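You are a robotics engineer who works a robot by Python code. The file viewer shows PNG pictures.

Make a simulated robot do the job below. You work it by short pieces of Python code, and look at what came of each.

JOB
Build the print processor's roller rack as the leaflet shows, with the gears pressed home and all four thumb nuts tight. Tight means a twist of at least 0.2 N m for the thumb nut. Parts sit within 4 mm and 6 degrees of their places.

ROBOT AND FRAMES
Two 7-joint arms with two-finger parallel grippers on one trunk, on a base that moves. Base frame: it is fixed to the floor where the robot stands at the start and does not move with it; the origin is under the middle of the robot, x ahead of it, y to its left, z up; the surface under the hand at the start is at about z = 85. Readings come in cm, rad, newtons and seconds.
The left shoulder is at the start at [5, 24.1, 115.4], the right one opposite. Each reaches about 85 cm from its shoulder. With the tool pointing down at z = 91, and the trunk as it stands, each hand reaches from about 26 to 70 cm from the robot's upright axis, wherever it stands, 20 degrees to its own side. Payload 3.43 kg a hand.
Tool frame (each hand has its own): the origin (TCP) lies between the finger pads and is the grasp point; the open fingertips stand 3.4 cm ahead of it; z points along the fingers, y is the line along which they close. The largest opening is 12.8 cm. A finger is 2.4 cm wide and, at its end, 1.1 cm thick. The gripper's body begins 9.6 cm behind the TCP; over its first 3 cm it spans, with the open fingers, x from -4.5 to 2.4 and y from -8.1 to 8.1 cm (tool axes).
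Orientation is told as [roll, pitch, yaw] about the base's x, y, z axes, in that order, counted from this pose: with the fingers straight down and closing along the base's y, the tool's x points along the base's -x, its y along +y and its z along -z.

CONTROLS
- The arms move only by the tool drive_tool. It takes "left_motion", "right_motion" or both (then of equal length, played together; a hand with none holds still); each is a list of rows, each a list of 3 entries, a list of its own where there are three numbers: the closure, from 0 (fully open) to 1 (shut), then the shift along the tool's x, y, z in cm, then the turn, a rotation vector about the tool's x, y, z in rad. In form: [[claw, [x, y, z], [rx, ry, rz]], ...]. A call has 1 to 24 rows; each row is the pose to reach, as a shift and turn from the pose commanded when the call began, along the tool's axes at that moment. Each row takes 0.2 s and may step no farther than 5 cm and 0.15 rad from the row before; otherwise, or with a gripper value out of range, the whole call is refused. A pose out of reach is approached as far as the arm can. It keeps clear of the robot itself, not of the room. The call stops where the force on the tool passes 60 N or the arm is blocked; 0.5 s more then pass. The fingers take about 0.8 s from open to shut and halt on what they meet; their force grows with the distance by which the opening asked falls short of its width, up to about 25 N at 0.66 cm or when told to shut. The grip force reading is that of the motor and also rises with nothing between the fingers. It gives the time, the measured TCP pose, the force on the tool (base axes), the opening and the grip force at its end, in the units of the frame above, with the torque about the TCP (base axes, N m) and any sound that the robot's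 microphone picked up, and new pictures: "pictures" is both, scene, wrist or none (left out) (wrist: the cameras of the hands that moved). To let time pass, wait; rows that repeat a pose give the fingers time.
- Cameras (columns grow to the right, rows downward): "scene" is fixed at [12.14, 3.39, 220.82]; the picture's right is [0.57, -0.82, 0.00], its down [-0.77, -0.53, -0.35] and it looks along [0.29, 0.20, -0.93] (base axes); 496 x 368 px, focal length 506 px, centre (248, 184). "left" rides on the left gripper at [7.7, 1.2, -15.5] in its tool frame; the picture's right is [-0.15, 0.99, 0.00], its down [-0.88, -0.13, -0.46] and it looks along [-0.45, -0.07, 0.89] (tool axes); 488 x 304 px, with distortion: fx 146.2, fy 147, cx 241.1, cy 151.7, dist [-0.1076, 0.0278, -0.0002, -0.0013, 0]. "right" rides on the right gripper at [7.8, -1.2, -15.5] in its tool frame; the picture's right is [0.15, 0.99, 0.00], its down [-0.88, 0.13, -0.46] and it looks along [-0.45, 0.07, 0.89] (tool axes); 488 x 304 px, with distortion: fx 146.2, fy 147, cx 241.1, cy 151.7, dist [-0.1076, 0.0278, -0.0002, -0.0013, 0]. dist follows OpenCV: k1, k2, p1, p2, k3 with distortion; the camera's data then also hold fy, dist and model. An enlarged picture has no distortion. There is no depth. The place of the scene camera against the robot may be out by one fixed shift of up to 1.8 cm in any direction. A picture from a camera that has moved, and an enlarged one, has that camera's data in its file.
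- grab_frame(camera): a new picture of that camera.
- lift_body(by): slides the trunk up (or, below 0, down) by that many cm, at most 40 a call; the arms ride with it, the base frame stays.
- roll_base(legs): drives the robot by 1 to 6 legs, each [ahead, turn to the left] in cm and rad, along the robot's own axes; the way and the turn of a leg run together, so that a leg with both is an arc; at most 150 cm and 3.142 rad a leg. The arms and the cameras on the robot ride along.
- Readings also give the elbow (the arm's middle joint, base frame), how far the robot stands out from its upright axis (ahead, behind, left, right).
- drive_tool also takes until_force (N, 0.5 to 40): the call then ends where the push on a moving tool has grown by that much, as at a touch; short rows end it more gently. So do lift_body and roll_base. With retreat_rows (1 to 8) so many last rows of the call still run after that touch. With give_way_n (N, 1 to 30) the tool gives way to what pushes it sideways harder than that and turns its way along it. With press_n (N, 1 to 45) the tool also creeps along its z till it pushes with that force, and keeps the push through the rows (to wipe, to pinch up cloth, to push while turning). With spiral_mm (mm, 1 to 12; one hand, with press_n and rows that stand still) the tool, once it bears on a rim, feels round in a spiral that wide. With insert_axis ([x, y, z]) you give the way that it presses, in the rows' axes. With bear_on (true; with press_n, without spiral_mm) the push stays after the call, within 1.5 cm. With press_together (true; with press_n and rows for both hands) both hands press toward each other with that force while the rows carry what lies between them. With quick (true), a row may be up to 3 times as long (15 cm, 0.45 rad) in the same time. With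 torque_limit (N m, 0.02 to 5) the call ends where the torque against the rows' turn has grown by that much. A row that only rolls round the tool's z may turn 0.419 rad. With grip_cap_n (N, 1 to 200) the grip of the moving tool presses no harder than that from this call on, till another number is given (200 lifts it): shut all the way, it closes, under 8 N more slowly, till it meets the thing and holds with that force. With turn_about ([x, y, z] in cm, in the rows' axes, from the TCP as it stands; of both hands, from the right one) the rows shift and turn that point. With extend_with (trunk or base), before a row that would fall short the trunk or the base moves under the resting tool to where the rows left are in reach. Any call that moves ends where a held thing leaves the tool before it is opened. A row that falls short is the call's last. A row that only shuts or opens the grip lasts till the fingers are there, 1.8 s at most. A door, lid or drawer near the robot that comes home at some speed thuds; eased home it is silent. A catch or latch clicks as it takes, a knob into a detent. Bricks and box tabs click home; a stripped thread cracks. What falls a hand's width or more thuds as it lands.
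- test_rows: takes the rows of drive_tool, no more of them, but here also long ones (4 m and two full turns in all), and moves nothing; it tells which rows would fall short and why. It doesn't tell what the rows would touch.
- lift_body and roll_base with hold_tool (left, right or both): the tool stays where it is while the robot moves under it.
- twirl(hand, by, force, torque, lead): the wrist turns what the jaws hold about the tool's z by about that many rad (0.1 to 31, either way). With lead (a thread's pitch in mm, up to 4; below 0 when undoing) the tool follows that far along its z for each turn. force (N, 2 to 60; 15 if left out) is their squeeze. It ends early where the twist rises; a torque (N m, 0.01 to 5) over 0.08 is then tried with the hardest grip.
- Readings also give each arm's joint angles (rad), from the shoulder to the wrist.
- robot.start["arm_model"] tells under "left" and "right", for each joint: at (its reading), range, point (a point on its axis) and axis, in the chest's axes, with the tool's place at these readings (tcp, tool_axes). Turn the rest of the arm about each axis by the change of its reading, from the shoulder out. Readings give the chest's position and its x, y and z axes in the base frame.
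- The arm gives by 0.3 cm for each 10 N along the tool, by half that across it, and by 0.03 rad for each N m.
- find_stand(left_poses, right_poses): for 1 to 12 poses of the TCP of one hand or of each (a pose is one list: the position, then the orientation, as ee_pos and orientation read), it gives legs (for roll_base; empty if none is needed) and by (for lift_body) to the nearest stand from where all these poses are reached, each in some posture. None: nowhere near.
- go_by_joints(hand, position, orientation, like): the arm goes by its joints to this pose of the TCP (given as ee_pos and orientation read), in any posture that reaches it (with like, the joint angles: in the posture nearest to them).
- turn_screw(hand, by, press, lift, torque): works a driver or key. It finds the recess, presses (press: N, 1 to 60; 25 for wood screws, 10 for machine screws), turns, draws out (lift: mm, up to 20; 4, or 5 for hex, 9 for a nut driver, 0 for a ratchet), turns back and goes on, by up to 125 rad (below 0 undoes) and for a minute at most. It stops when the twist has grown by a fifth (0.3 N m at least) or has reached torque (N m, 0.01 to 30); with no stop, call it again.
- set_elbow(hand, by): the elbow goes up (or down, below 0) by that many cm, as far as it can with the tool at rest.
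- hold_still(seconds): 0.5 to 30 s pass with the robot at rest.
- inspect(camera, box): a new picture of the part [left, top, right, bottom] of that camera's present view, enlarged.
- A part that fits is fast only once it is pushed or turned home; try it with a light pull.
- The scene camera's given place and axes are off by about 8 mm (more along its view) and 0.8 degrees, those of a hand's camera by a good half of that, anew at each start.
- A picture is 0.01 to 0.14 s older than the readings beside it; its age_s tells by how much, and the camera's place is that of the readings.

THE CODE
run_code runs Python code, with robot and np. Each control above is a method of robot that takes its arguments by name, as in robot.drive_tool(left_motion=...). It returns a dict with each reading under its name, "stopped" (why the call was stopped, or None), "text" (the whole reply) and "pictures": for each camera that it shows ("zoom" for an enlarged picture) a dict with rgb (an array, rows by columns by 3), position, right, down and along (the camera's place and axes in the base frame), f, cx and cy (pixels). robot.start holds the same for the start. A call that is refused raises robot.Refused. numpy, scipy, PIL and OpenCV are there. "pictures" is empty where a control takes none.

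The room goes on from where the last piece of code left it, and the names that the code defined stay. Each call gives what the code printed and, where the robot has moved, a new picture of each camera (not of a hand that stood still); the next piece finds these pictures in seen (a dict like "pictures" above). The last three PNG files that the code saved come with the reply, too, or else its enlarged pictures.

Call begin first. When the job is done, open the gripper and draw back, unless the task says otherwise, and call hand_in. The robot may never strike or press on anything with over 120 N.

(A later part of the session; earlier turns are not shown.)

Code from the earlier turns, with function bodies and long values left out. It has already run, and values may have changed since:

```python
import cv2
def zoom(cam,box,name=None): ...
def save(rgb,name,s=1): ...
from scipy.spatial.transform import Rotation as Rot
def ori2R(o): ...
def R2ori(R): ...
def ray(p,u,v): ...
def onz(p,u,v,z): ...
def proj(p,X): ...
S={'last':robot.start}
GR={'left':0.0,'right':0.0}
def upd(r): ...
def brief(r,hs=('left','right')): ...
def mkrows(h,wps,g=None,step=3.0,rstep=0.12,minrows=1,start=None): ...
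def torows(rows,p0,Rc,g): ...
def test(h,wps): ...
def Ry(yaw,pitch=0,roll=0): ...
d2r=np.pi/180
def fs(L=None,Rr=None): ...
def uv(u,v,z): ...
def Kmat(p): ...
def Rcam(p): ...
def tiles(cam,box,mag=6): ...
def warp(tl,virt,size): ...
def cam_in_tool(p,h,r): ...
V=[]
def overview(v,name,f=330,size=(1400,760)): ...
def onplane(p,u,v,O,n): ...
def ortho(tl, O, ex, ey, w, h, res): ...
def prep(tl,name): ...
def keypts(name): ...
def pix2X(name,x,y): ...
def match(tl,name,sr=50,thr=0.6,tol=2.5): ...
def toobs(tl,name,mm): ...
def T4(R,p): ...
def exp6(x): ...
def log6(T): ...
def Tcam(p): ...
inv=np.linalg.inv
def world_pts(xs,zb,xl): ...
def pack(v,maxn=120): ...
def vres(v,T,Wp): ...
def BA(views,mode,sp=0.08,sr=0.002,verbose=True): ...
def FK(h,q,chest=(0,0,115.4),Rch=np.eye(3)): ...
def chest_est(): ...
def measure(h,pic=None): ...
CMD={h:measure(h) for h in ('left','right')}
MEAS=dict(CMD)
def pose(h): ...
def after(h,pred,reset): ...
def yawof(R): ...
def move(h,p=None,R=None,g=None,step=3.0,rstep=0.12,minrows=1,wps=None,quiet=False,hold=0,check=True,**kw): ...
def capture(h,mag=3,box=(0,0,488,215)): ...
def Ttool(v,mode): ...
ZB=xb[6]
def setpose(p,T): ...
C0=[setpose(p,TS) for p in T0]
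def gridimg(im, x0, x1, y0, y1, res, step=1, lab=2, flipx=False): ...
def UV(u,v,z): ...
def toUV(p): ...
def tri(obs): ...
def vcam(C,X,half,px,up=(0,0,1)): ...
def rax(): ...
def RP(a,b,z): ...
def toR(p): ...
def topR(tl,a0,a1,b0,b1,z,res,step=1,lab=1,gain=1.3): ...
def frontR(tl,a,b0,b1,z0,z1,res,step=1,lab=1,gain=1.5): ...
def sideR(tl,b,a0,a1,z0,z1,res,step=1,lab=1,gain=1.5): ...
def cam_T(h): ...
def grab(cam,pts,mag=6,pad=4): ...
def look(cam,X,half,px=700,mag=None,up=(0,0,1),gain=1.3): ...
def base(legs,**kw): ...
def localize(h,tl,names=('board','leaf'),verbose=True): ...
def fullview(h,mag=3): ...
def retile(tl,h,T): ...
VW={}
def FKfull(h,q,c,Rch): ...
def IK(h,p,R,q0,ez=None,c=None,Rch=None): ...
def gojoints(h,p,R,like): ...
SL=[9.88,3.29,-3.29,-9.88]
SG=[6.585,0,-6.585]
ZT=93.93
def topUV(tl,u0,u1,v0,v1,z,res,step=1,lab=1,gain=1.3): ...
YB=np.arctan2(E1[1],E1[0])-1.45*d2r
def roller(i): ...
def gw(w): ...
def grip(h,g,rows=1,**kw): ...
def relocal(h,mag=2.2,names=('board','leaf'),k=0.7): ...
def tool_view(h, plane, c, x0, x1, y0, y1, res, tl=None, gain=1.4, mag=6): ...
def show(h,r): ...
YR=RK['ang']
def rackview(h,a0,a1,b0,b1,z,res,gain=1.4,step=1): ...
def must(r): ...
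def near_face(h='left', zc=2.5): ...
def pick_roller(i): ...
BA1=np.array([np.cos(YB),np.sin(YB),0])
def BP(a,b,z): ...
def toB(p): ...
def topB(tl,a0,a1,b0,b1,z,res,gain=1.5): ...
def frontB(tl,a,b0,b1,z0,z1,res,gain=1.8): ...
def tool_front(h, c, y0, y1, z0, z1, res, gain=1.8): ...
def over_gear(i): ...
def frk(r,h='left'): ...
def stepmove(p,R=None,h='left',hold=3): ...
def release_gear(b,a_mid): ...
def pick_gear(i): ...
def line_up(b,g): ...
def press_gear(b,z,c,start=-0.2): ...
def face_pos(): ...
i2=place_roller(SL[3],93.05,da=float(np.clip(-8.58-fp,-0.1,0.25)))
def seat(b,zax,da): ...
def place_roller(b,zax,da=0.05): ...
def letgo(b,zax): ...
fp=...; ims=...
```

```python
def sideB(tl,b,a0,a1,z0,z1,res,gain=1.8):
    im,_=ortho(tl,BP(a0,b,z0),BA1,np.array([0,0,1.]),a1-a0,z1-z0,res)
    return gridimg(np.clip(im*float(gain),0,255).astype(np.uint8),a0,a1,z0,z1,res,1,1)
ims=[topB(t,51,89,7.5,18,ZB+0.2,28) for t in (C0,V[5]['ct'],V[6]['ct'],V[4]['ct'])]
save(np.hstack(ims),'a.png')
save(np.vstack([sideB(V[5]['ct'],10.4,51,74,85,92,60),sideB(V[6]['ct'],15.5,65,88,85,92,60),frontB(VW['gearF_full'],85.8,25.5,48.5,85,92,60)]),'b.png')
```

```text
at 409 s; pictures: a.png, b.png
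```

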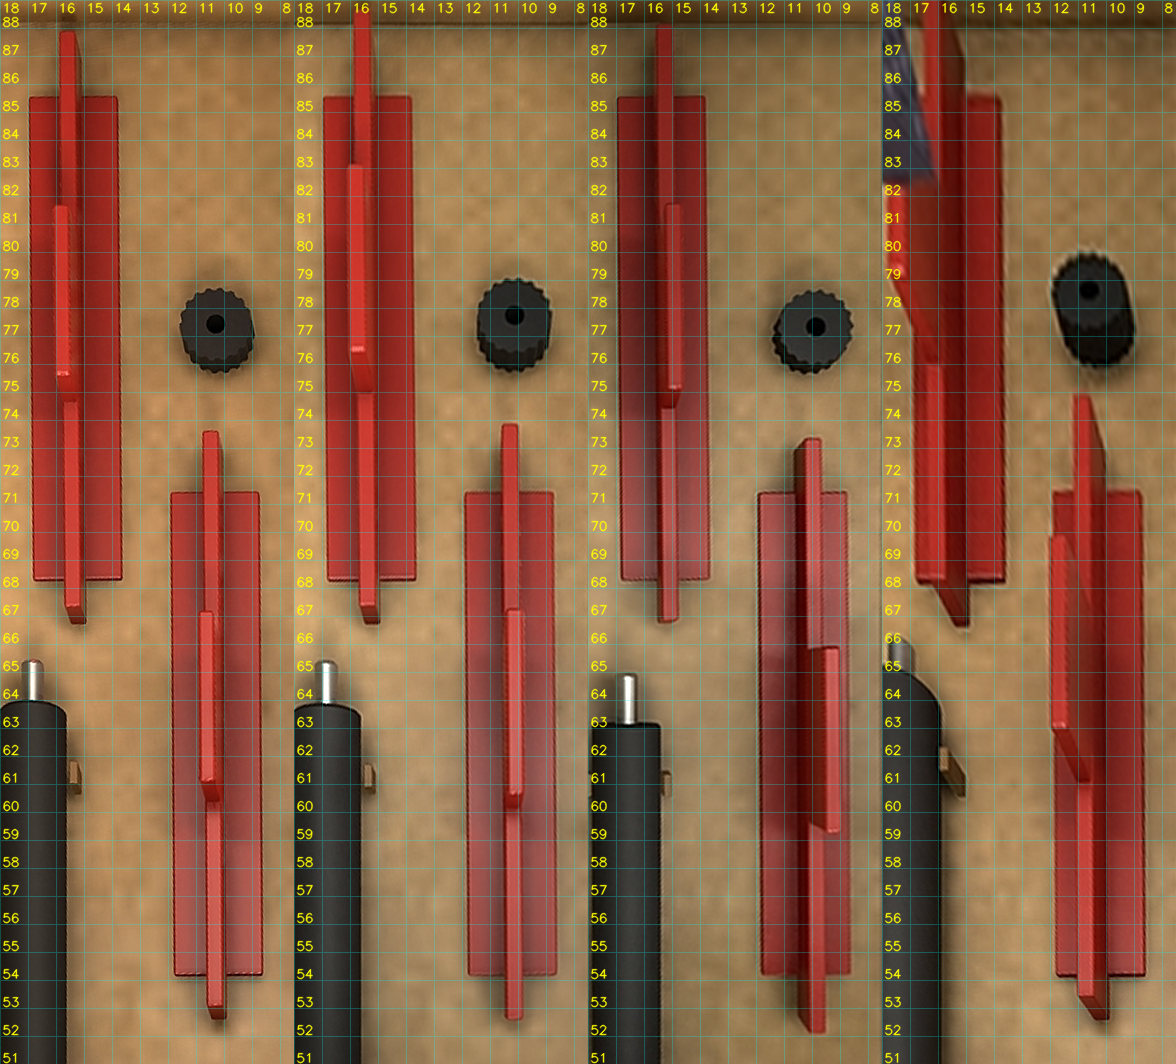

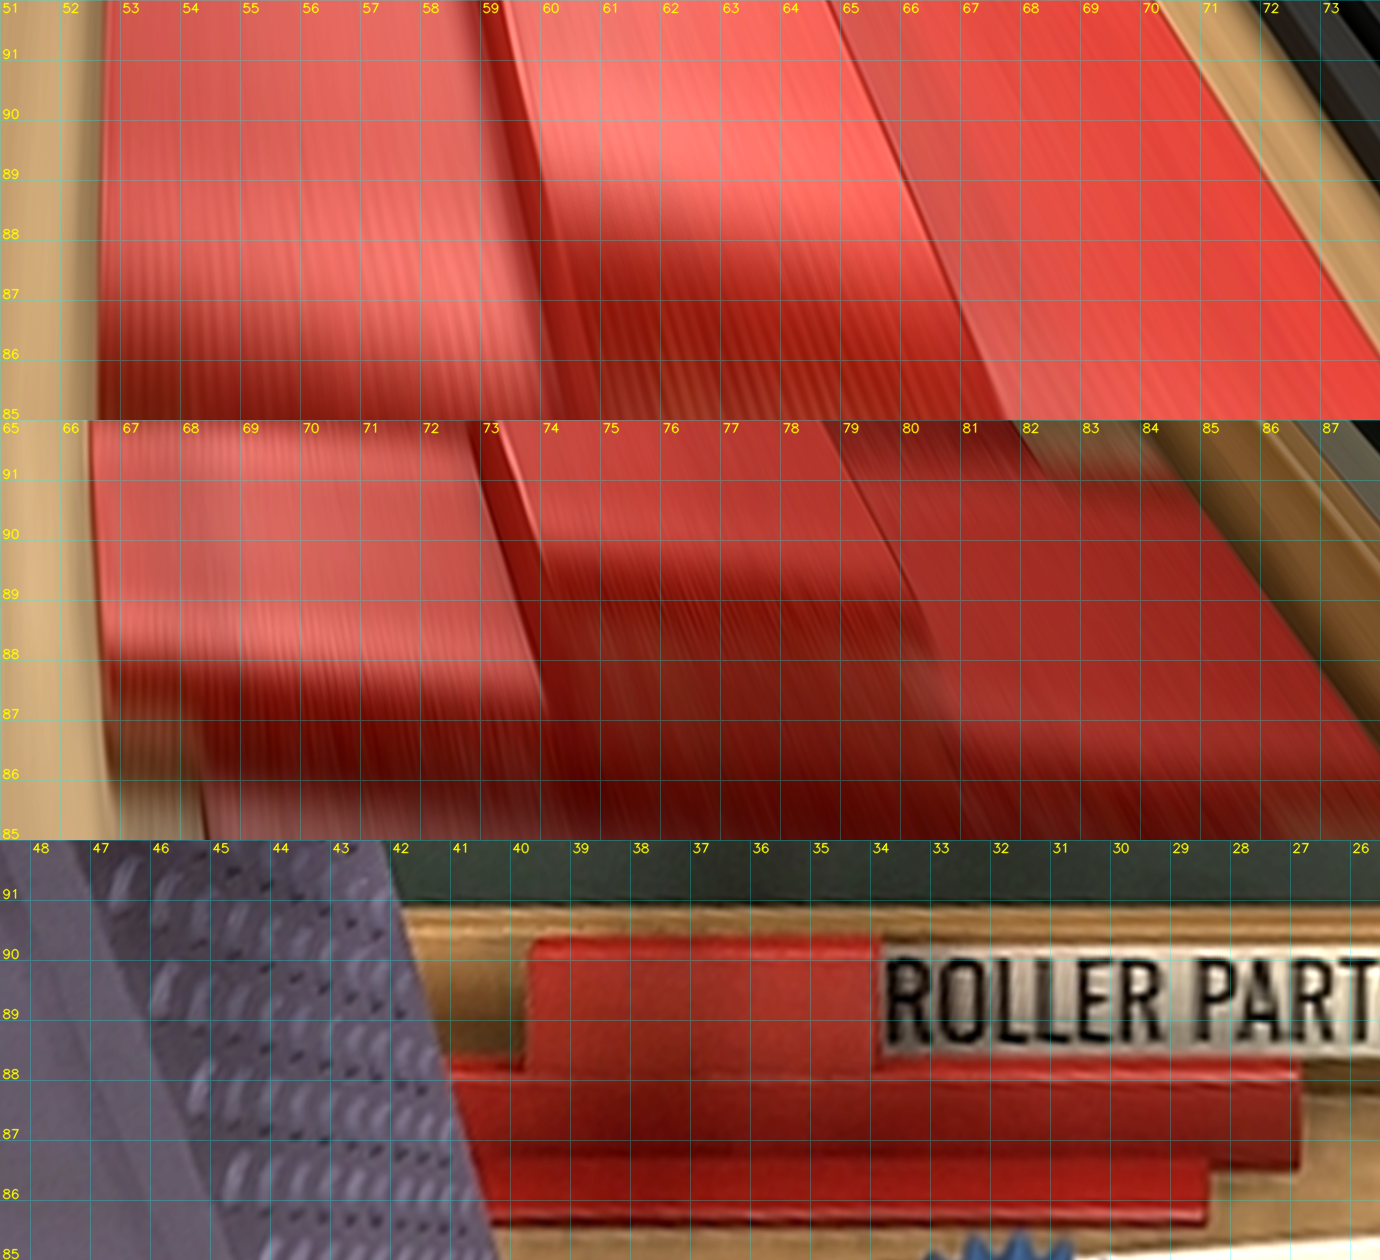

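```python
GU=[(BP(62.81,10.26,ZB),YB+0.4*d2r),(BP(76.93,15.3,ZB),YB+0.5*d2r)]
def over_guide(P,yaw):
    p,_=pose('left')
    must(move('left',wps=[([p[0],p[1],max(p[2],103)],None),([P[0],P[1],103],Ry(yaw)),(P+[0,0,8.6],None)],g=gw(1.6),quiet=True))
    relocal('left')
    must(move('left',P+[0,0,8.2],Ry(yaw)))
    return tool_view('left','z',8.2-0.2,-3,3,-12,12,40)
P,yaw=GU[0]
i1=over_guide(P,yaw); i2=tool_view('left','z',4.2,-3,3,-12,12,40); save(np.hstack([i1,i2]),'a.png')
```

```text
loc 545 seen-meas [-0.0047 -0.0186 -0.0606] [0.0005 0.0005 0.0014] rms 0.48814323336807114 seen-cmd [ 0.0146  0.1335 -0.0366]
t=411.8 left stop=None p=[53.51 34.52 94.35] rk=[13.14 20.21 94.35] o=[ 0.01  0.35 24.17] err=[ 0.05 -0.01  0.08] Frk=[ 0.8 -0.3 -0.3] T=[-0.01, -0.01, 0.01] w=1.61 gf=0.0
at 412 s; pictures: scene, left, a.png
```

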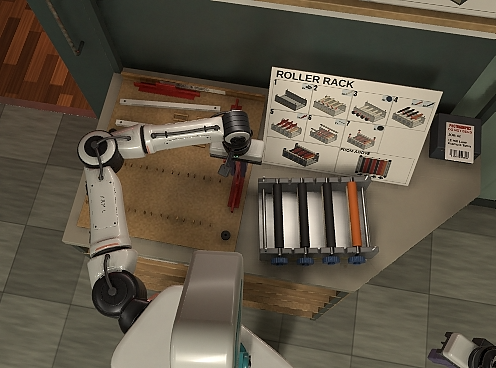

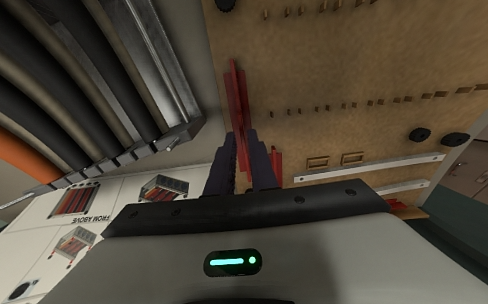

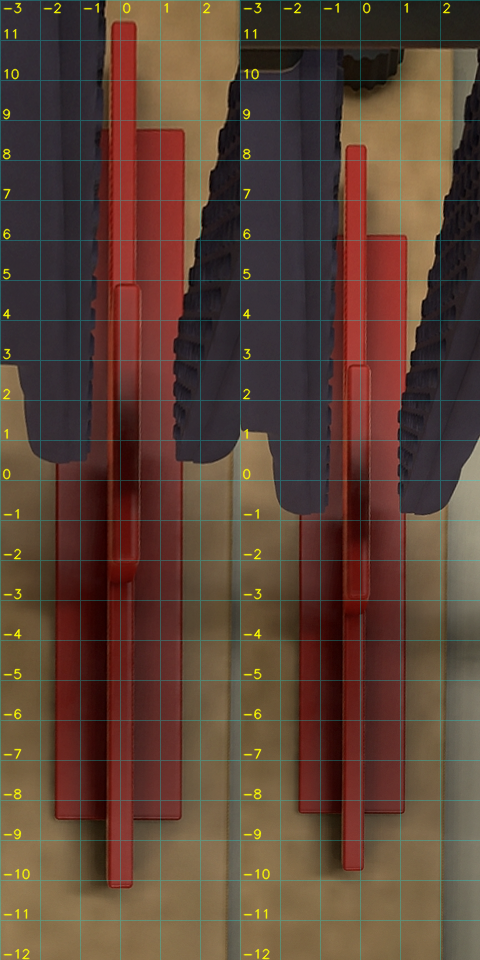

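```python
def trim(h,R,p=None,tol=0.08,n=4,pv=None):
    # null the orientation error (read exactly from the camera); keep the commanded position
    for k in range(n):
        e=Rot.from_matrix(R@MEAS[h][:3,:3].T).as_rotvec()
        if np.abs(e).max()<tol*d2r and (p is None or k>0): break
        pc=CMD[h][:3,3].copy(); Rm=MEAS[h][:3,:3]
        Rt=Rot.from_rotvec(0.8*e).as_matrix()@Rm
        r=upd(robot.drive_tool(**{h+'_motion':torows([(pc if p is None else np.array(p,float),Rt)]*2,pc,Rm,GR[h])}))
        MEAS[h]=measure(h); CMD[h]=T4(R,pc if p is None else p)
    print('trim',k,(Rot.from_matrix(MEAS[h][:3,:3]@R.T).as_rotvec()/d2r).round(2),toR(MEAS[h][:3,3]).round(2))
def take_guide(P,yaw,dz=5.3):
    must(move('left',P+[0,0,dz],Ry(yaw),step=1.0,until_force=5))
    trim('left',Ry(yaw),tol=0.15)
    r=grip('left',1.0)
    T=relocal('left'); g=(inv(MEAS['left'])@np.r_[P,1])[:3]; print('guide bottom centre in tool',g)
    must(move('left',P+[0,0,dz+3],step=1.0,hold=2))
    return g,tool_view('left','z',g[2]-0.2,-3,3,-12,12,40)
g,i1=take_guide(P,yaw); i2=tool_view('left','z',g[2]-0.2,-2,2,-11.5,-7.5,150); save(i1,'a.png'); save(i2,'b.png')
```

```text
t=413.4 left stop=None p=[53.45 34.47 91.29] rk=[13.06 20.21 91.29] o=[-0.05 -0.09 24.21] err=[-0.01 -0.06 -0.07] Frk=[-1.2 -0.1  0.2] T=[0.01, -0.03, 0.03] w=1.61 gf=0.0
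trim 3 [0.13 0.02 0.11] [13.04 20.18 91.4 ]
t=416.2 left stop=None p=[53.45 34.43 91.4 ] rk=[13.04 20.17 91.4 ] o=[ 0.1  -0.04 24.07] err=[-0.01 -0.08  0.05] Frk=[-0.1 -0.4 -0.3] T=[-0.06, -0.02, 0.02] w=0.53 gf=25.4
loc 475 seen-meas [-0.0303  0.0051 -0.0806] [0.001  0.0005 0.0023] rms 0.5288817407837162 seen-cmd [-0.0351 -0.0573 -0.041 ]
guide bottom centre in tool [-0.0724  0.065   5.254 ]
t=417.5 left stop=None p=[53.54 34.52 94.2 ] rk=[13.16 20.2  94.2 ] o=[ 0.28 -0.05 24.01] err=[ 0.08 -0.01 -0.16] Frk=[ 0.5  0.2 -0.4] T=[0.02, -0.02, 0.01] w=0.53 gf=24.9
at 418 s; pictures: scene, left, a.png, b.png
```

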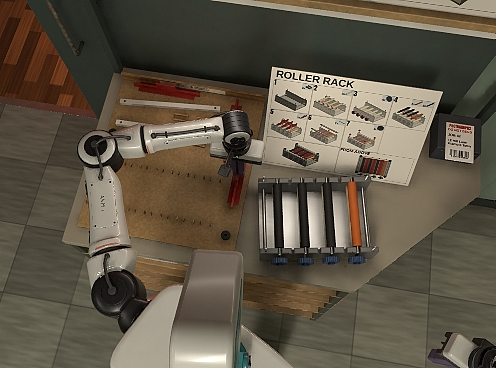

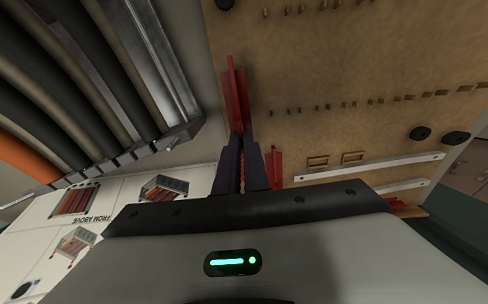

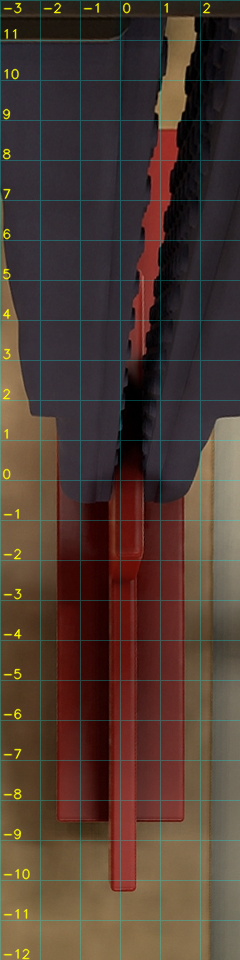

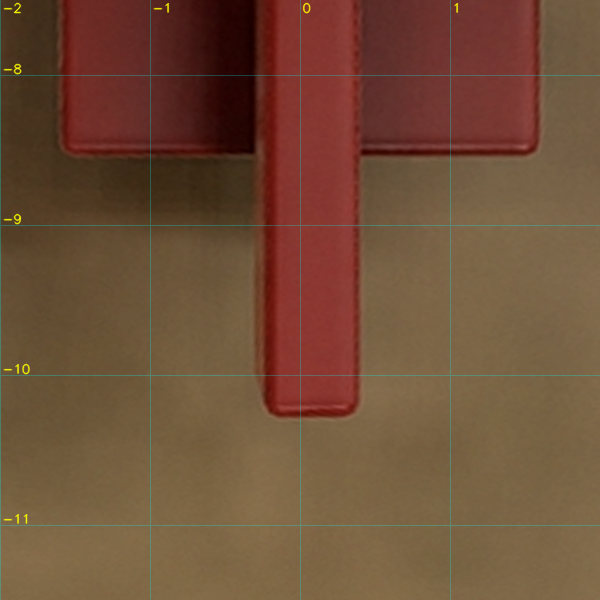

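```python
def guide_views(b,zb):
    tl=grab('left',[RP(a,bb,z) for a in (-11,-7.5) for bb in (b-2.2,b+2.2) for z in (93.5,95)],6)
    return np.hstack([topR(tl,-11,-7.5,b-2.2,b+2.2,ZT,140,gain=1.6),topR(tl,-11,-7.5,b-2.2,b+2.2,zb+0.2,140,gain=1.6)])
def guide_over(b,g,da,wps=None):
    p,_=pose('left')
    must(move('left',wps=(wps or [([p[0],p[1],105],None)])+[(RP(da,b,105),Ry(YR)),(RP(da,b,ZT+1.2+g[2]),None)],step=2.5,quiet=True))
    relocal('left')
    must(move('left',RP(da,b,ZT+0.35+g[2]),Ry(YR),step=0.5))
    trim('left',Ry(YR),tol=0.1)
    T=relocal('left',k=0.0); print('loc',toR(MEAS['left'][:3,3]),'cmd',toR(CMD['left'][:3,3]))
    return guide_views(b,MEAS['left'][2,3]-g[2])
save(guide_over(SG[2],g,-0.1),'a.png')
```

```text
loc 508 seen-meas [-0.097   0.0317 -0.0354] [0.0004 0.0003 0.0004] rms 0.24389895873739526 seen-cmd [-0.1967 -0.0656  0.0477]
t=422.4 left stop=None p=[58.11  5.02 99.59] rk=[-0.1  -6.54 99.59] o=[ 0.1   0.3  35.44] err=[-0.03  0.03  0.06] Frk=[-0.2  0.1 -0.4] T=[0.01, 0.01, 0.0] w=0.53 gf=24.6
trim 3 [ 0.05  0.08 -0.07] [-0.04 -6.59 99.72]
loc 506 seen-meas [-0.029   0.0179 -0.0783] [0.0007 0.0002 0.0016] rms 0.2567668850623458 seen-cmd [0.029  0.0437 0.0924]
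loc [-0.0519 -6.5548 99.6412] cmd [-0.1008 -6.5739 99.5487]
at 424 s; pictures: scene, left, a.png
```

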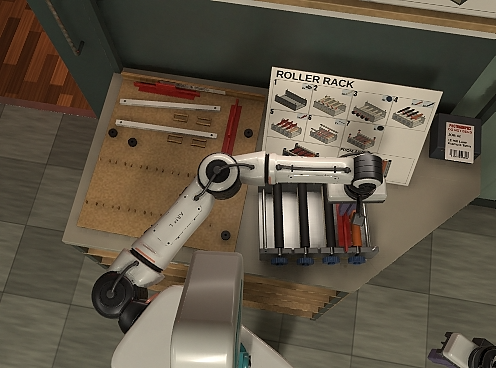

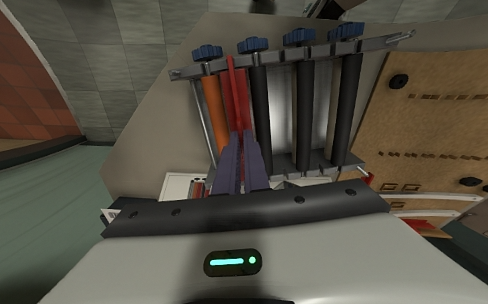

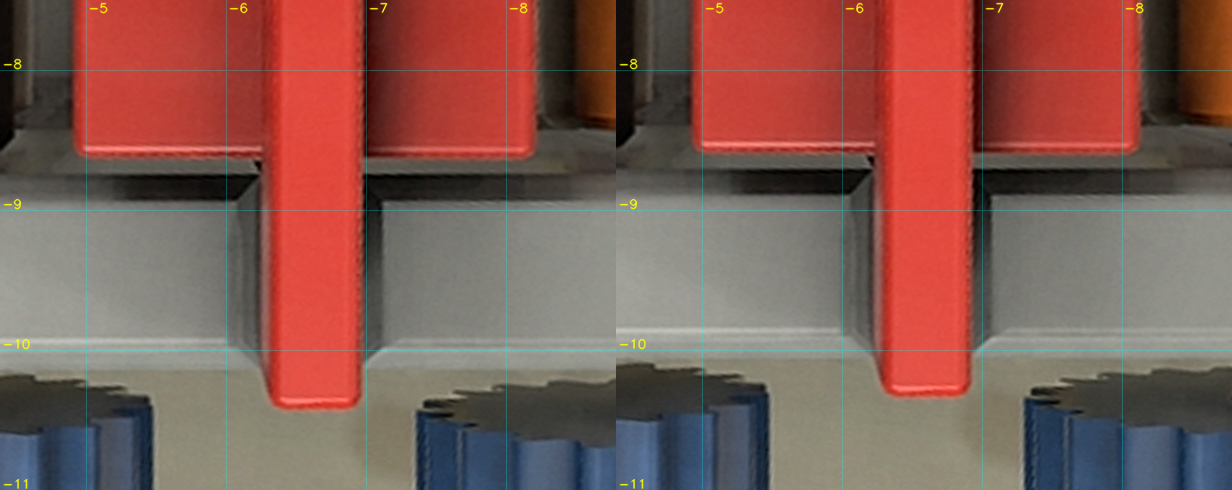

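```python
def guide_down(b,da,g):
    zt=92.2+g[2]
    for k in range(4):
        r=move('left',RP(da,b,zt-0.4),step=0.15,until_force=4.5)
        if MEAS['left'][2,3]<zt+0.25: return True
        F=frk(r)
        if abs(F[1])>1: b+=0.06*np.sign(F[1])
        else: return False
    return False
ok=guide_down(-6.6,-0.12,g); print(ok)
save(guide_views(SG[2],MEAS['left'][2,3]-g[2]),'a.png')
```

```text
t=428.4 left stop=stopped in row 17 (left hand): the force on the tool changed by as much as was asked; the commanded pose now lies on the row's line, as far along as the tool got p=[58.29  4.98 97.36] rk=[ 0.02 -6.67 97.36] o=[ 0.02 -0.13 35.08] err=[0.15 0.02 0.31] Frk=[-0.2  0.3  1. ] T=[0.02, -0.07, -0.01] w=0.53 gf=25.2
   >> stopped in row 17 (left hand): the force on the tool changed by as much as was asked; the commanded pose now lies on the row's line, as far along as the tool got
True
at 428 s; pictures: scene, left, a.png
```

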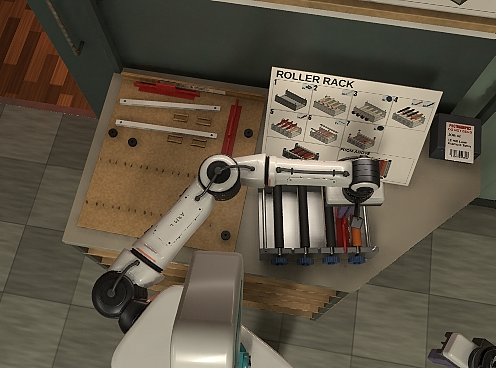

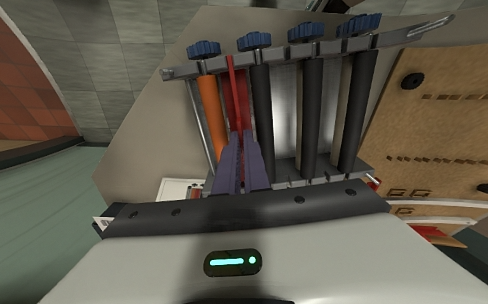

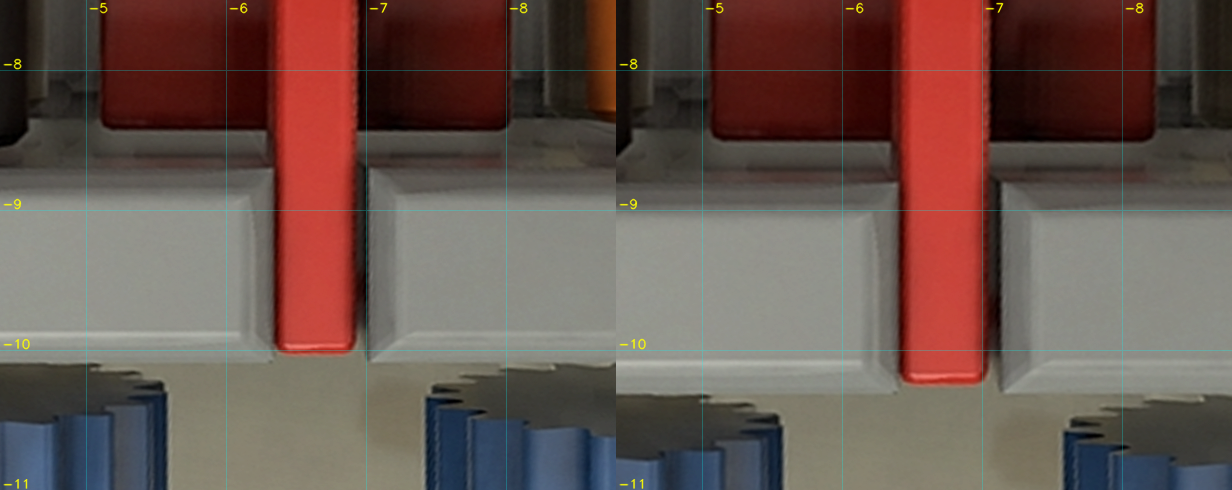

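```python
def guide_release(b):
    p=CMD['left'][:3,3]
    grip('left',gw(1.4))
    must(move('left',wps=[(p+[0,0,3],Ry(YR)),(RP(0,b,105),None)],step=1.5,quiet=True))
    return rackview('left',-13,11,b-5,b+5,93.8,40)
i0=guide_release(SG[2])
P,yaw=GU[1]
i1=over_guide(P,yaw); g,i2=take_guide(P,yaw)
save(np.hstack([i0,i1,i2]),'a.png')
save(guide_over(SG[1],g,g[0]-0.05),'b.png')
```

```text
t=429.2 left stop=None p=[58.27  4.97 97.36] rk=[-0.   -6.68 97.36] o=[ 0.03 -0.12 35.07] err=[-0.02 -0.01 -0.01] Frk=[0.1 0.1 0.3] T=[0.03, -0.04, -0.01] w=1.43 gf=0.0
loc 580 seen-meas [-0.0179 -0.013  -0.0518] [ 0.0001  0.0005 -0.0006] rms 0.4859166028431594 seen-cmd [ 0.0093 -0.0156 -0.1078]
t=435.8 left stop=None p=[64.34 44.74 94.2 ] rk=[27.88 22.33 94.2 ] o=[-0.3   0.01 24.06] err=[-0.05 -0.05 -0.06] Frk=[-0.2 -0.1  0. ] T=[0.02, -0.01, 0.02] w=1.6 gf=0.0
t=437.4 left stop=None p=[64.35 44.74 91.38] rk=[27.89 22.32 91.38] o=[ 0.32 -0.   24.15] err=[-0.04 -0.05  0.02] Frk=[0.3 0.5 0.3] T=[0.0, -0.03, 0.0] w=1.6 gf=0.1
trim 3 [-0.1  -0.02  0.08] [27.89 22.35 91.35]
t=440.2 left stop=None p=[64.34 44.78 91.34] rk=[27.9  22.36 91.34] o=[-0.12  0.02 24.17] err=[-0.04  0.   -0.02] Frk=[-0.3 -0.2 -0.2] T=[-0.01, -0.01, 0.01] w=0.0 gf=19.5
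loc 590 seen-meas [0.0047 0.0077 0.0201] [0.0007 0.0007 0.0016] rms 0.5979366895242495 seen-cmd [-0.0276  0.009   0.0034]
guide bottom centre in tool [-0.0516 -0.0017  5.3035]
t=441.3 left stop=None p=[64.27 44.75 94.4 ] rk=[27.83 22.37 94.4 ] o=[-0.16 -0.06 24.03] err=[-0.12 -0.04  0.04] Frk=[-0.1 -0.3 -0. ] T=[0.03, 0.04, 0.0] w=0.0 gf=19.2
loc 507 seen-meas [-0.0808  0.0417  0.1179] [0.0011 0.0003 0.0008] rms 0.28446255421605304 seen-cmd [-0.0579 -0.1102 -0.0001]
t=447.0 left stop=None p=[54.43 10.47 99.44] rk=[ 0.03  0.04 99.44] o=[-0.05 -0.19 35.36] err=[ 0.09  0.11 -0.14] Frk=[ 0.3 -0.2  0.1] T=[0.03, 0.02, -0.01] w=0.0 gf=19.1
trim 3 [-0.26  0.29  0.19] [ 0.03  0.1  99.5 ]
loc 491 seen-meas [-0.0621  0.0547  0.0993] [0.0019 0.     0.0016] rms 0.30923064016237056 seen-cmd [-0.0318  0.1913  0.0478]
loc [ 0.0156  0.1838 99.5965] cmd [-0.0687  0.0092 99.5487]
at 449 s; pictures: scene, left, a.png, b.png
```

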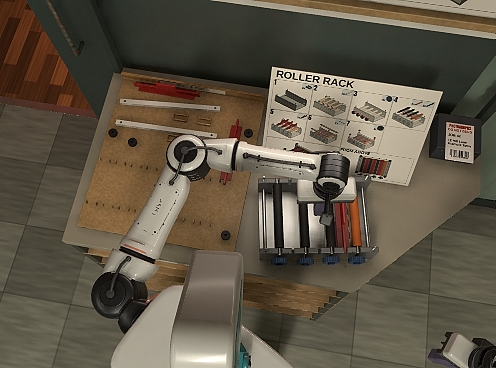

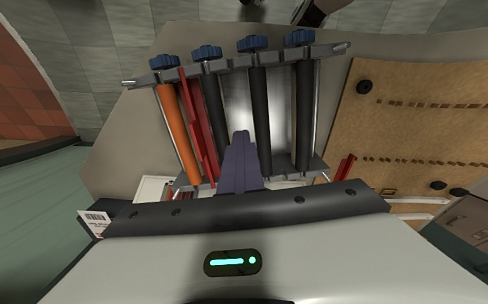

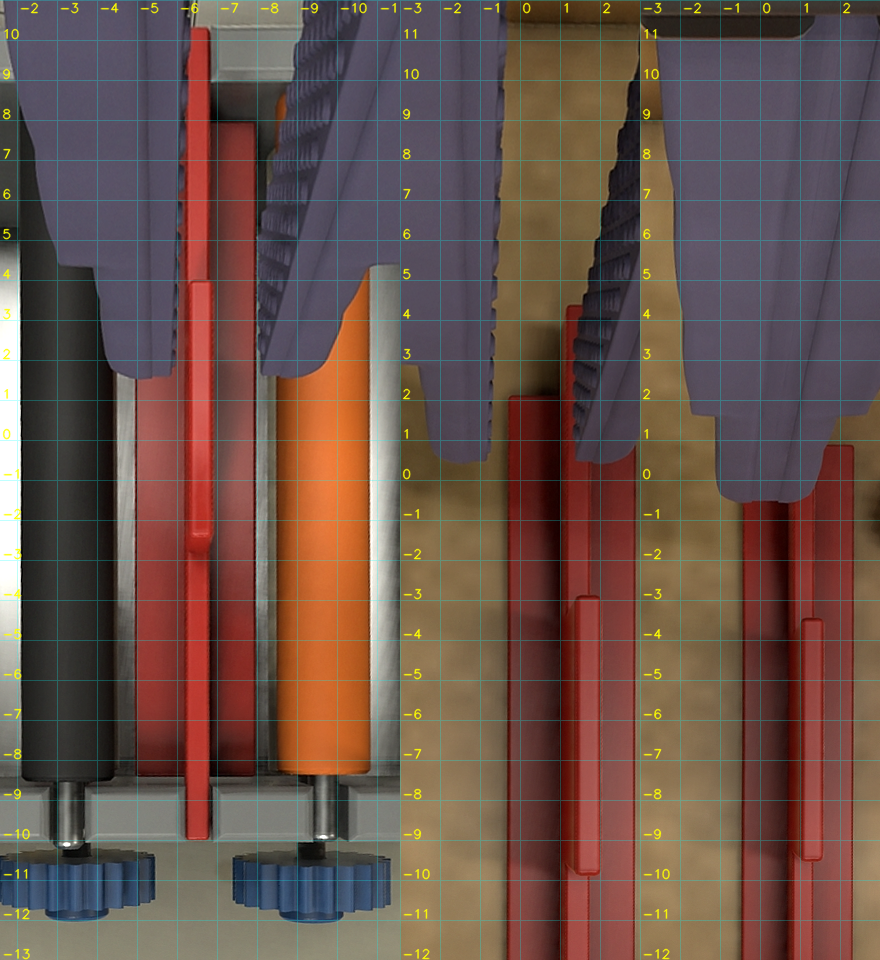

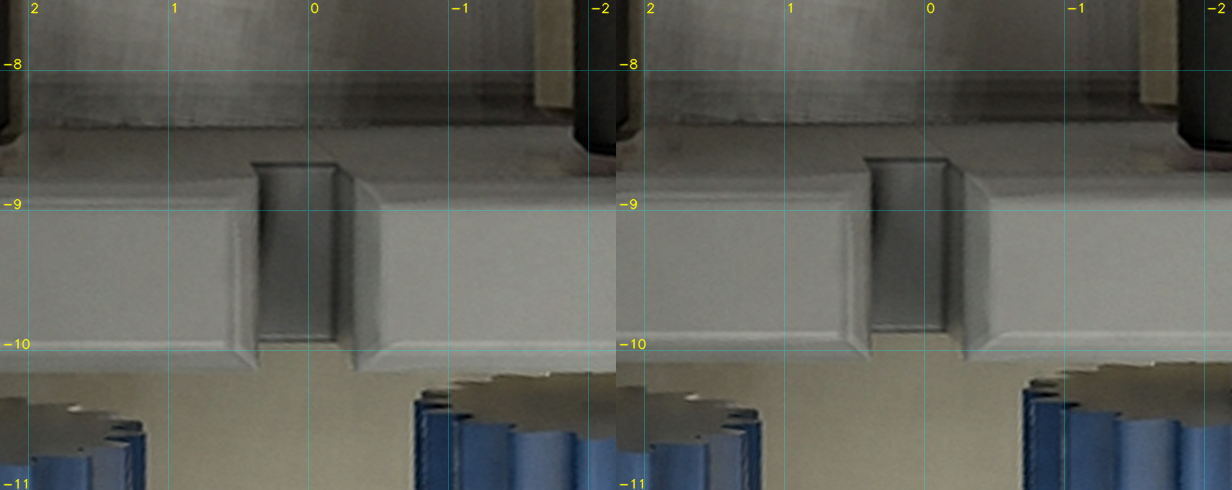

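```python
must(move('left',wps=[(RP(0,0,105),Ry(YR)),(BP(72,24,106),Ry(YB))],g=0.0))
tl=fullview('left',3); T=localize('left',tl); VW['b2']=retile(tl,'left',T)
save(topB(VW['b2'],43,90,6,52,ZB+0.2,26),'a.png')
```

```text
t=452.6 left stop=None p=[ 56.35  51.11 105.9 ] rk=[ 25.02  32.14 105.9 ] o=[-0.14 -0.02 23.59] err=[-0.04  0.32 -0.1 ] Frk=[-0.3 -0.2 -0.2] T=[0.01, -0.01, 0.01] w=12.8 gf=0.0
loc 772 seen-meas [-0.0231 -0.0626  0.0855] [0.0021 0.0018 0.001 ] rms 0.4002816849807807 seen-cmd [-0.0565  0.1767  0.0073]
at 453 s; pictures: scene, left, a.png
```

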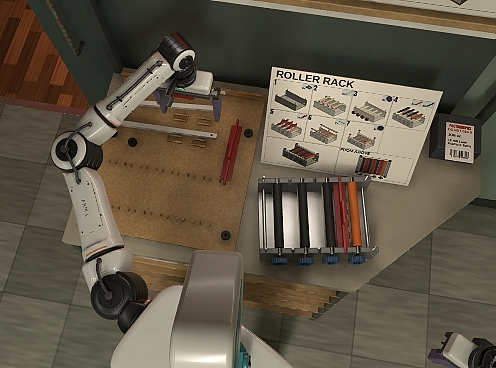

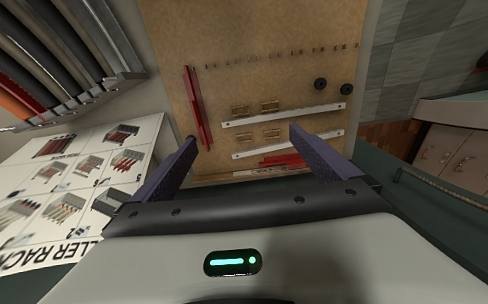

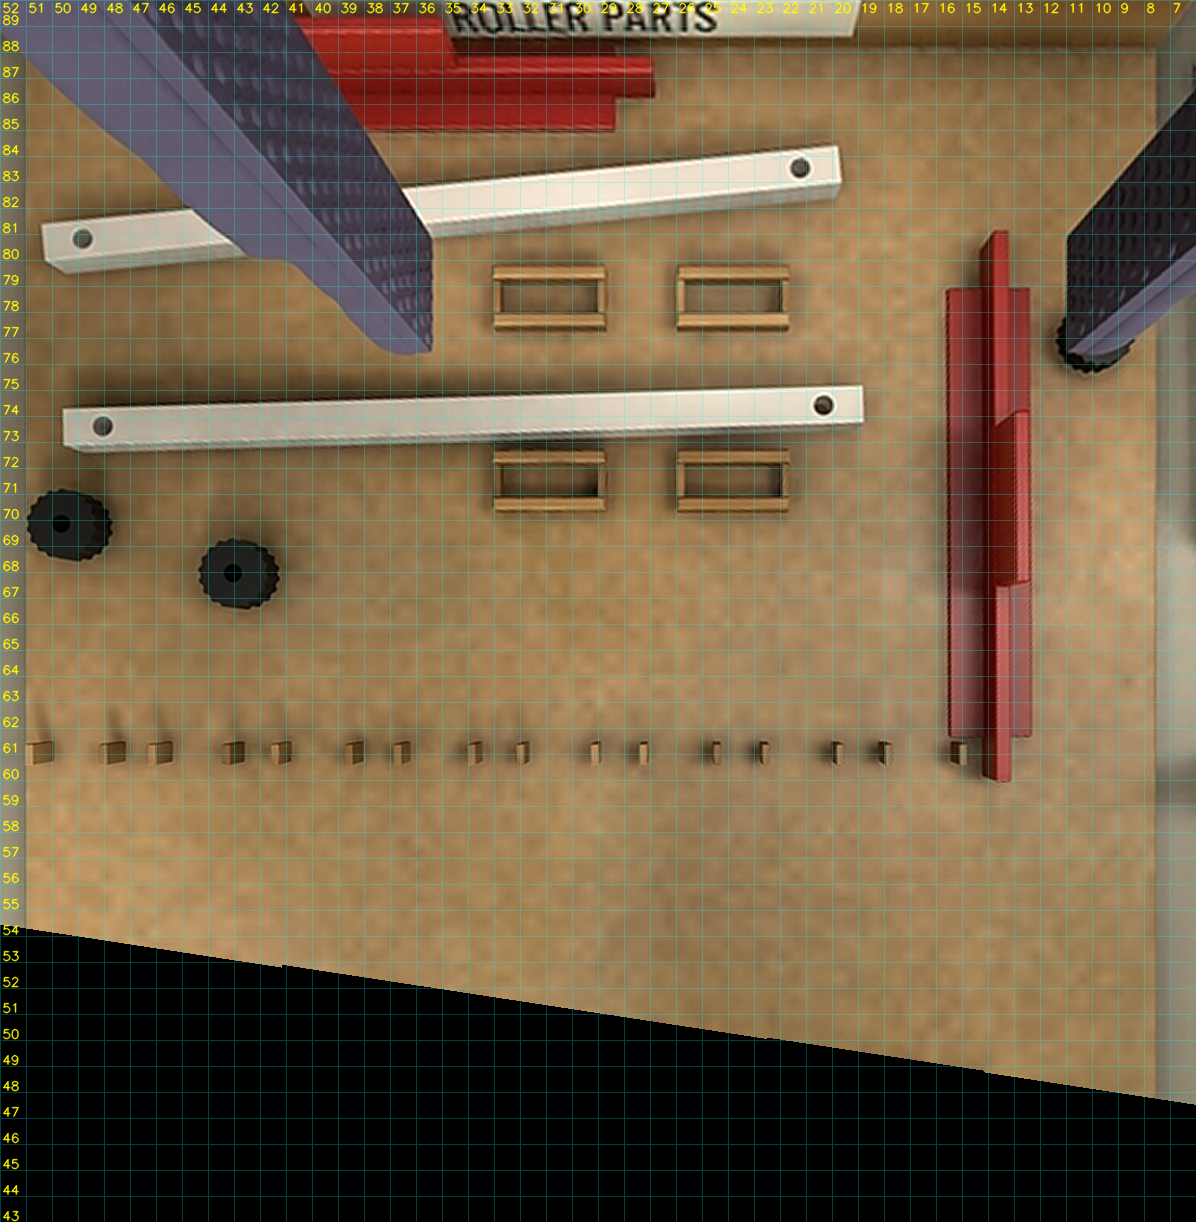

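```python
P,yaw=BP(70.3,13.95,ZB),YB+0.25*d2r
i1=over_guide(P,yaw); save(i1,'a.png')
```

```text
loc 581 seen-meas [ 0.1077 -0.0034  0.2492] [ 0.0019 -0.0004  0.0008] rms 0.4858259404766862 seen-cmd [0.1776 0.0785 0.0475]
t=456.0 left stop=None p=[58.8  40.96 94.22] rk=[21.18 22.43 94.22] o=[ 0.32  0.08 24.06] err=[-0.05  0.06 -0.04] Frk=[-0.5 -0.7 -0.2] T=[0.02, 0.02, 0.01] w=1.6 gf=0.1
at 456 s; pictures: scene, left, a.png
```

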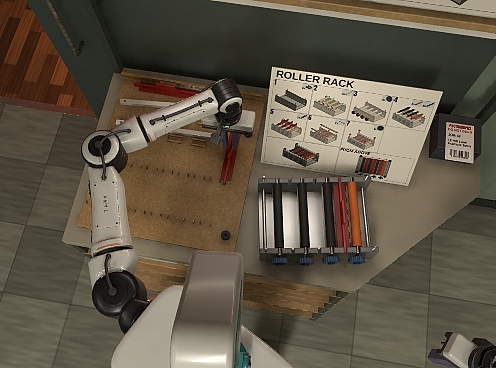

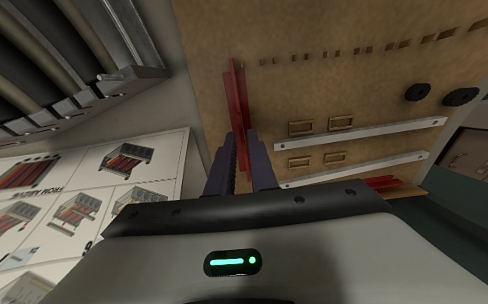

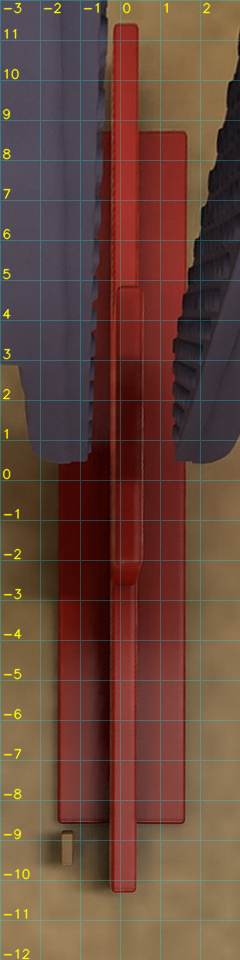

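```python
def trim(h,R,tol=0.15,n=6):
    for k in range(n):
        e=Rot.from_matrix(R@MEAS[h][:3,:3].T).as_rotvec()
        if np.abs(e).max()<tol*d2r: break
        pc=CMD[h][:3,3].copy(); Rm=MEAS[h][:3,:3]
        Rt=Rot.from_rotvec(0.5*e).as_matrix()@Rm
        r=upd(robot.drive_tool(**{h+'_motion':torows([(pc,Rt)]*2,pc,Rm,GR[h])}))
        MEAS[h]=measure(h); CMD[h]=T4(R,pc)
    print('trim',k,(Rot.from_matrix(MEAS[h][:3,:3]@R.T).as_rotvec()/d2r).round(2),toR(MEAS[h][:3,3]).round(2))
g,i2=take_guide(P,yaw); save(i2,'a.png')
if not 0.35<S['last']['left_gripper_width']<0.7: raise RuntimeError('no grip')
save(guide_over(SG[1],g,g[0]-0.05),'b.png')
```

```text
t=457.7 left stop=None p=[58.82 40.92 91.42] rk=[21.17 22.39 91.42] o=[-0.08  0.05 23.77] err=[-0.03  0.02  0.06] Frk=[ 0.8 -0.2 -0.6] T=[0.0, -0.02, 0.02] w=1.6 gf=0.0
trim 0 [-0.09  0.01 -0.05] [21.17 22.39 91.42]
t=458.4 left stop=None p=[58.81 40.92 91.42] rk=[21.16 22.4  91.42] o=[-0.09  0.04 23.78] err=[-0.04  0.02  0.04] Frk=[ 0.1 -0.2 -0.2] T=[-0.02, 0.0, -0.01] w=0.54 gf=25.2
loc 521 seen-meas [-0.018   0.0001  0.0635] [-0.0001  0.0004  0.0013] rms 0.5056358719077249 seen-cmd [-0.0457  0.0114  0.0939]
guide bottom centre in tool [-0.0549 -0.0349  5.4195]
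t=459.5 left stop=None p=[58.81 40.88 94.4 ] rk=[21.14 22.36 94.4 ] o=[ 0.05  0.13 23.77] err=[-0.04 -0.03  0.04] Frk=[-0.2 -0.  -0.6] T=[0.0, 0.01, -0.01] w=0.54 gf=25.5
loc 514 seen-meas [-0.0129  0.0461  0.064 ] [ 0.0017 -0.0005  0.0011] rms 0.2906074773639865 seen-cmd [-0.1604 -0.045   0.0537]
t=464.8 left stop=None p=[54.4  10.23 99.63] rk=[-0.14 -0.15 99.63] o=[ 0.22  0.02 35.01] err=[ 0.06 -0.14 -0.07] Frk=[ 0.4  0.4 -0.3] T=[0.01, -0.01, 0.02] w=0.54 gf=24.6
trim 5 [ 0.1   0.15 -0.08] [-0.05  0.03 99.61]
loc 516 seen-meas [-0.0133  0.0025  0.0624] [ 0.0009 -0.0003  0.0026] rms 0.3097774575813674 seen-cmd [ 0.0007  0.0981 -0.012 ]
loc [-0.0555  0.0421 99.6709] cmd [-0.1126 -0.0377 99.6829]
at 468 s; pictures: scene, left, a.png, b.png
```

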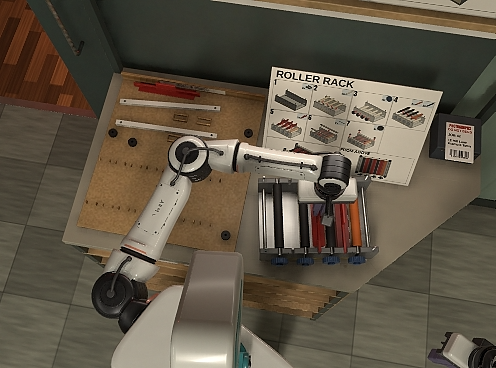

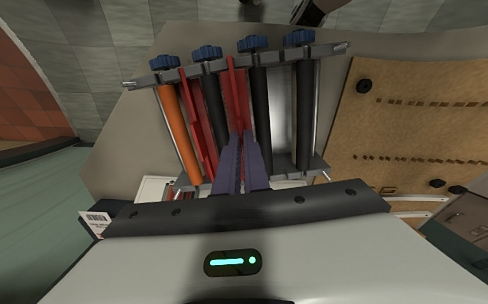

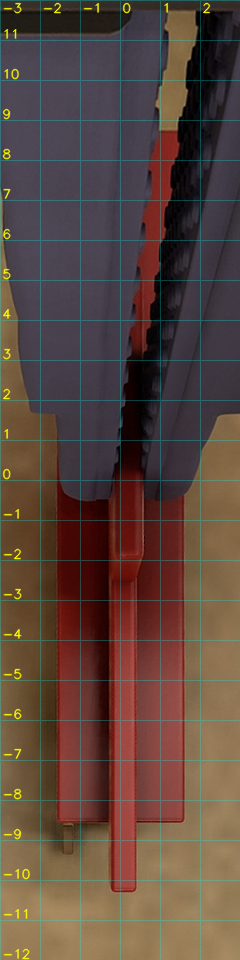

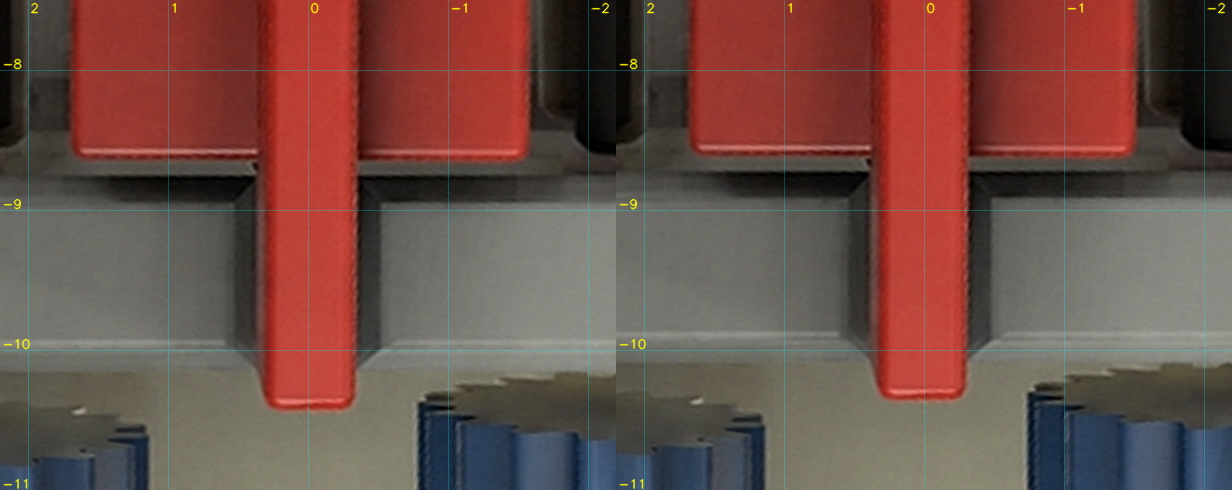

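```python
must(move('left',RP(-0.11,-0.1,CMD['left'][2,3]),quiet=True))
ok=guide_down(-0.1,-0.11,g); print(ok)
save(guide_views(SG[1],MEAS['left'][2,3]-g[2]),'a.png')
if ok:
    i0=guide_release(SG[1])
    must(move('left',wps=[(BP(66,30,105),Ry(YB)),(BP(76,36,100),Ry(YB,-0.3))],g=0.0))
    tl=fullview('left',2.2); T=localize('left',tl)
    VW['gC']=retile(grab('left',[BP(a,b,z) for a in (79,90) for b in (24,50) for z in (86,90)],6),'left',T)
    save(np.vstack([topB(VW['gC'],79,91,24,50,ZB+0.2,50),topB(C0,79,91,24,50,ZB+0.2,50)]),'b.png')
```

```text
t=472.1 left stop=stopped in row 17 (left hand): the force on the tool changed by as much as was asked; the commanded pose now lies on the row's line, as far along as the tool got p=[54.48 10.3  97.52] rk=[-0.03 -0.14 97.52] o=[ 0.19 -0.06 35.01] err=[0.09 0.02 0.3 ] Frk=[ 0.3 -0.3  0.1] T=[0.03, -0.03, 0.02] w=0.54 gf=25.4
   >> stopped in row 17 (left hand): the force on the tool changed by as much as was asked; the commanded pose now lies on the row's line, as far along as the tool got
True
t=472.9 left stop=None p=[54.48 10.3  97.52] rk=[-0.03 -0.13 97.52] o=[ 0.19 -0.06 35.02] err=[-0.  0. -0.] Frk=[0.  0.5 0.3] T=[0.0, 0.0, 0.01] w=1.4 gf=0.0
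t=479.0 left stop=None p=[ 55.3   63.53 100.09] rk=[ 31.32  42.9  100.09] o=[ -0.13 -16.93  23.41] err=[0.04 0.14 0.09] Frk=[-0.6 -0.3 -0.6] T=[0.02, 0.01, 0.0] w=12.79 gf=0.1
loc 648 seen-meas [ 0.082  -0.0051  0.0331] [ 0.001   0.0018 -0.    ] rms 0.5441933424952677 seen-cmd [0.1124 0.0995 0.1023]
at 479 s; pictures: scene, left, a.png, b.png
```

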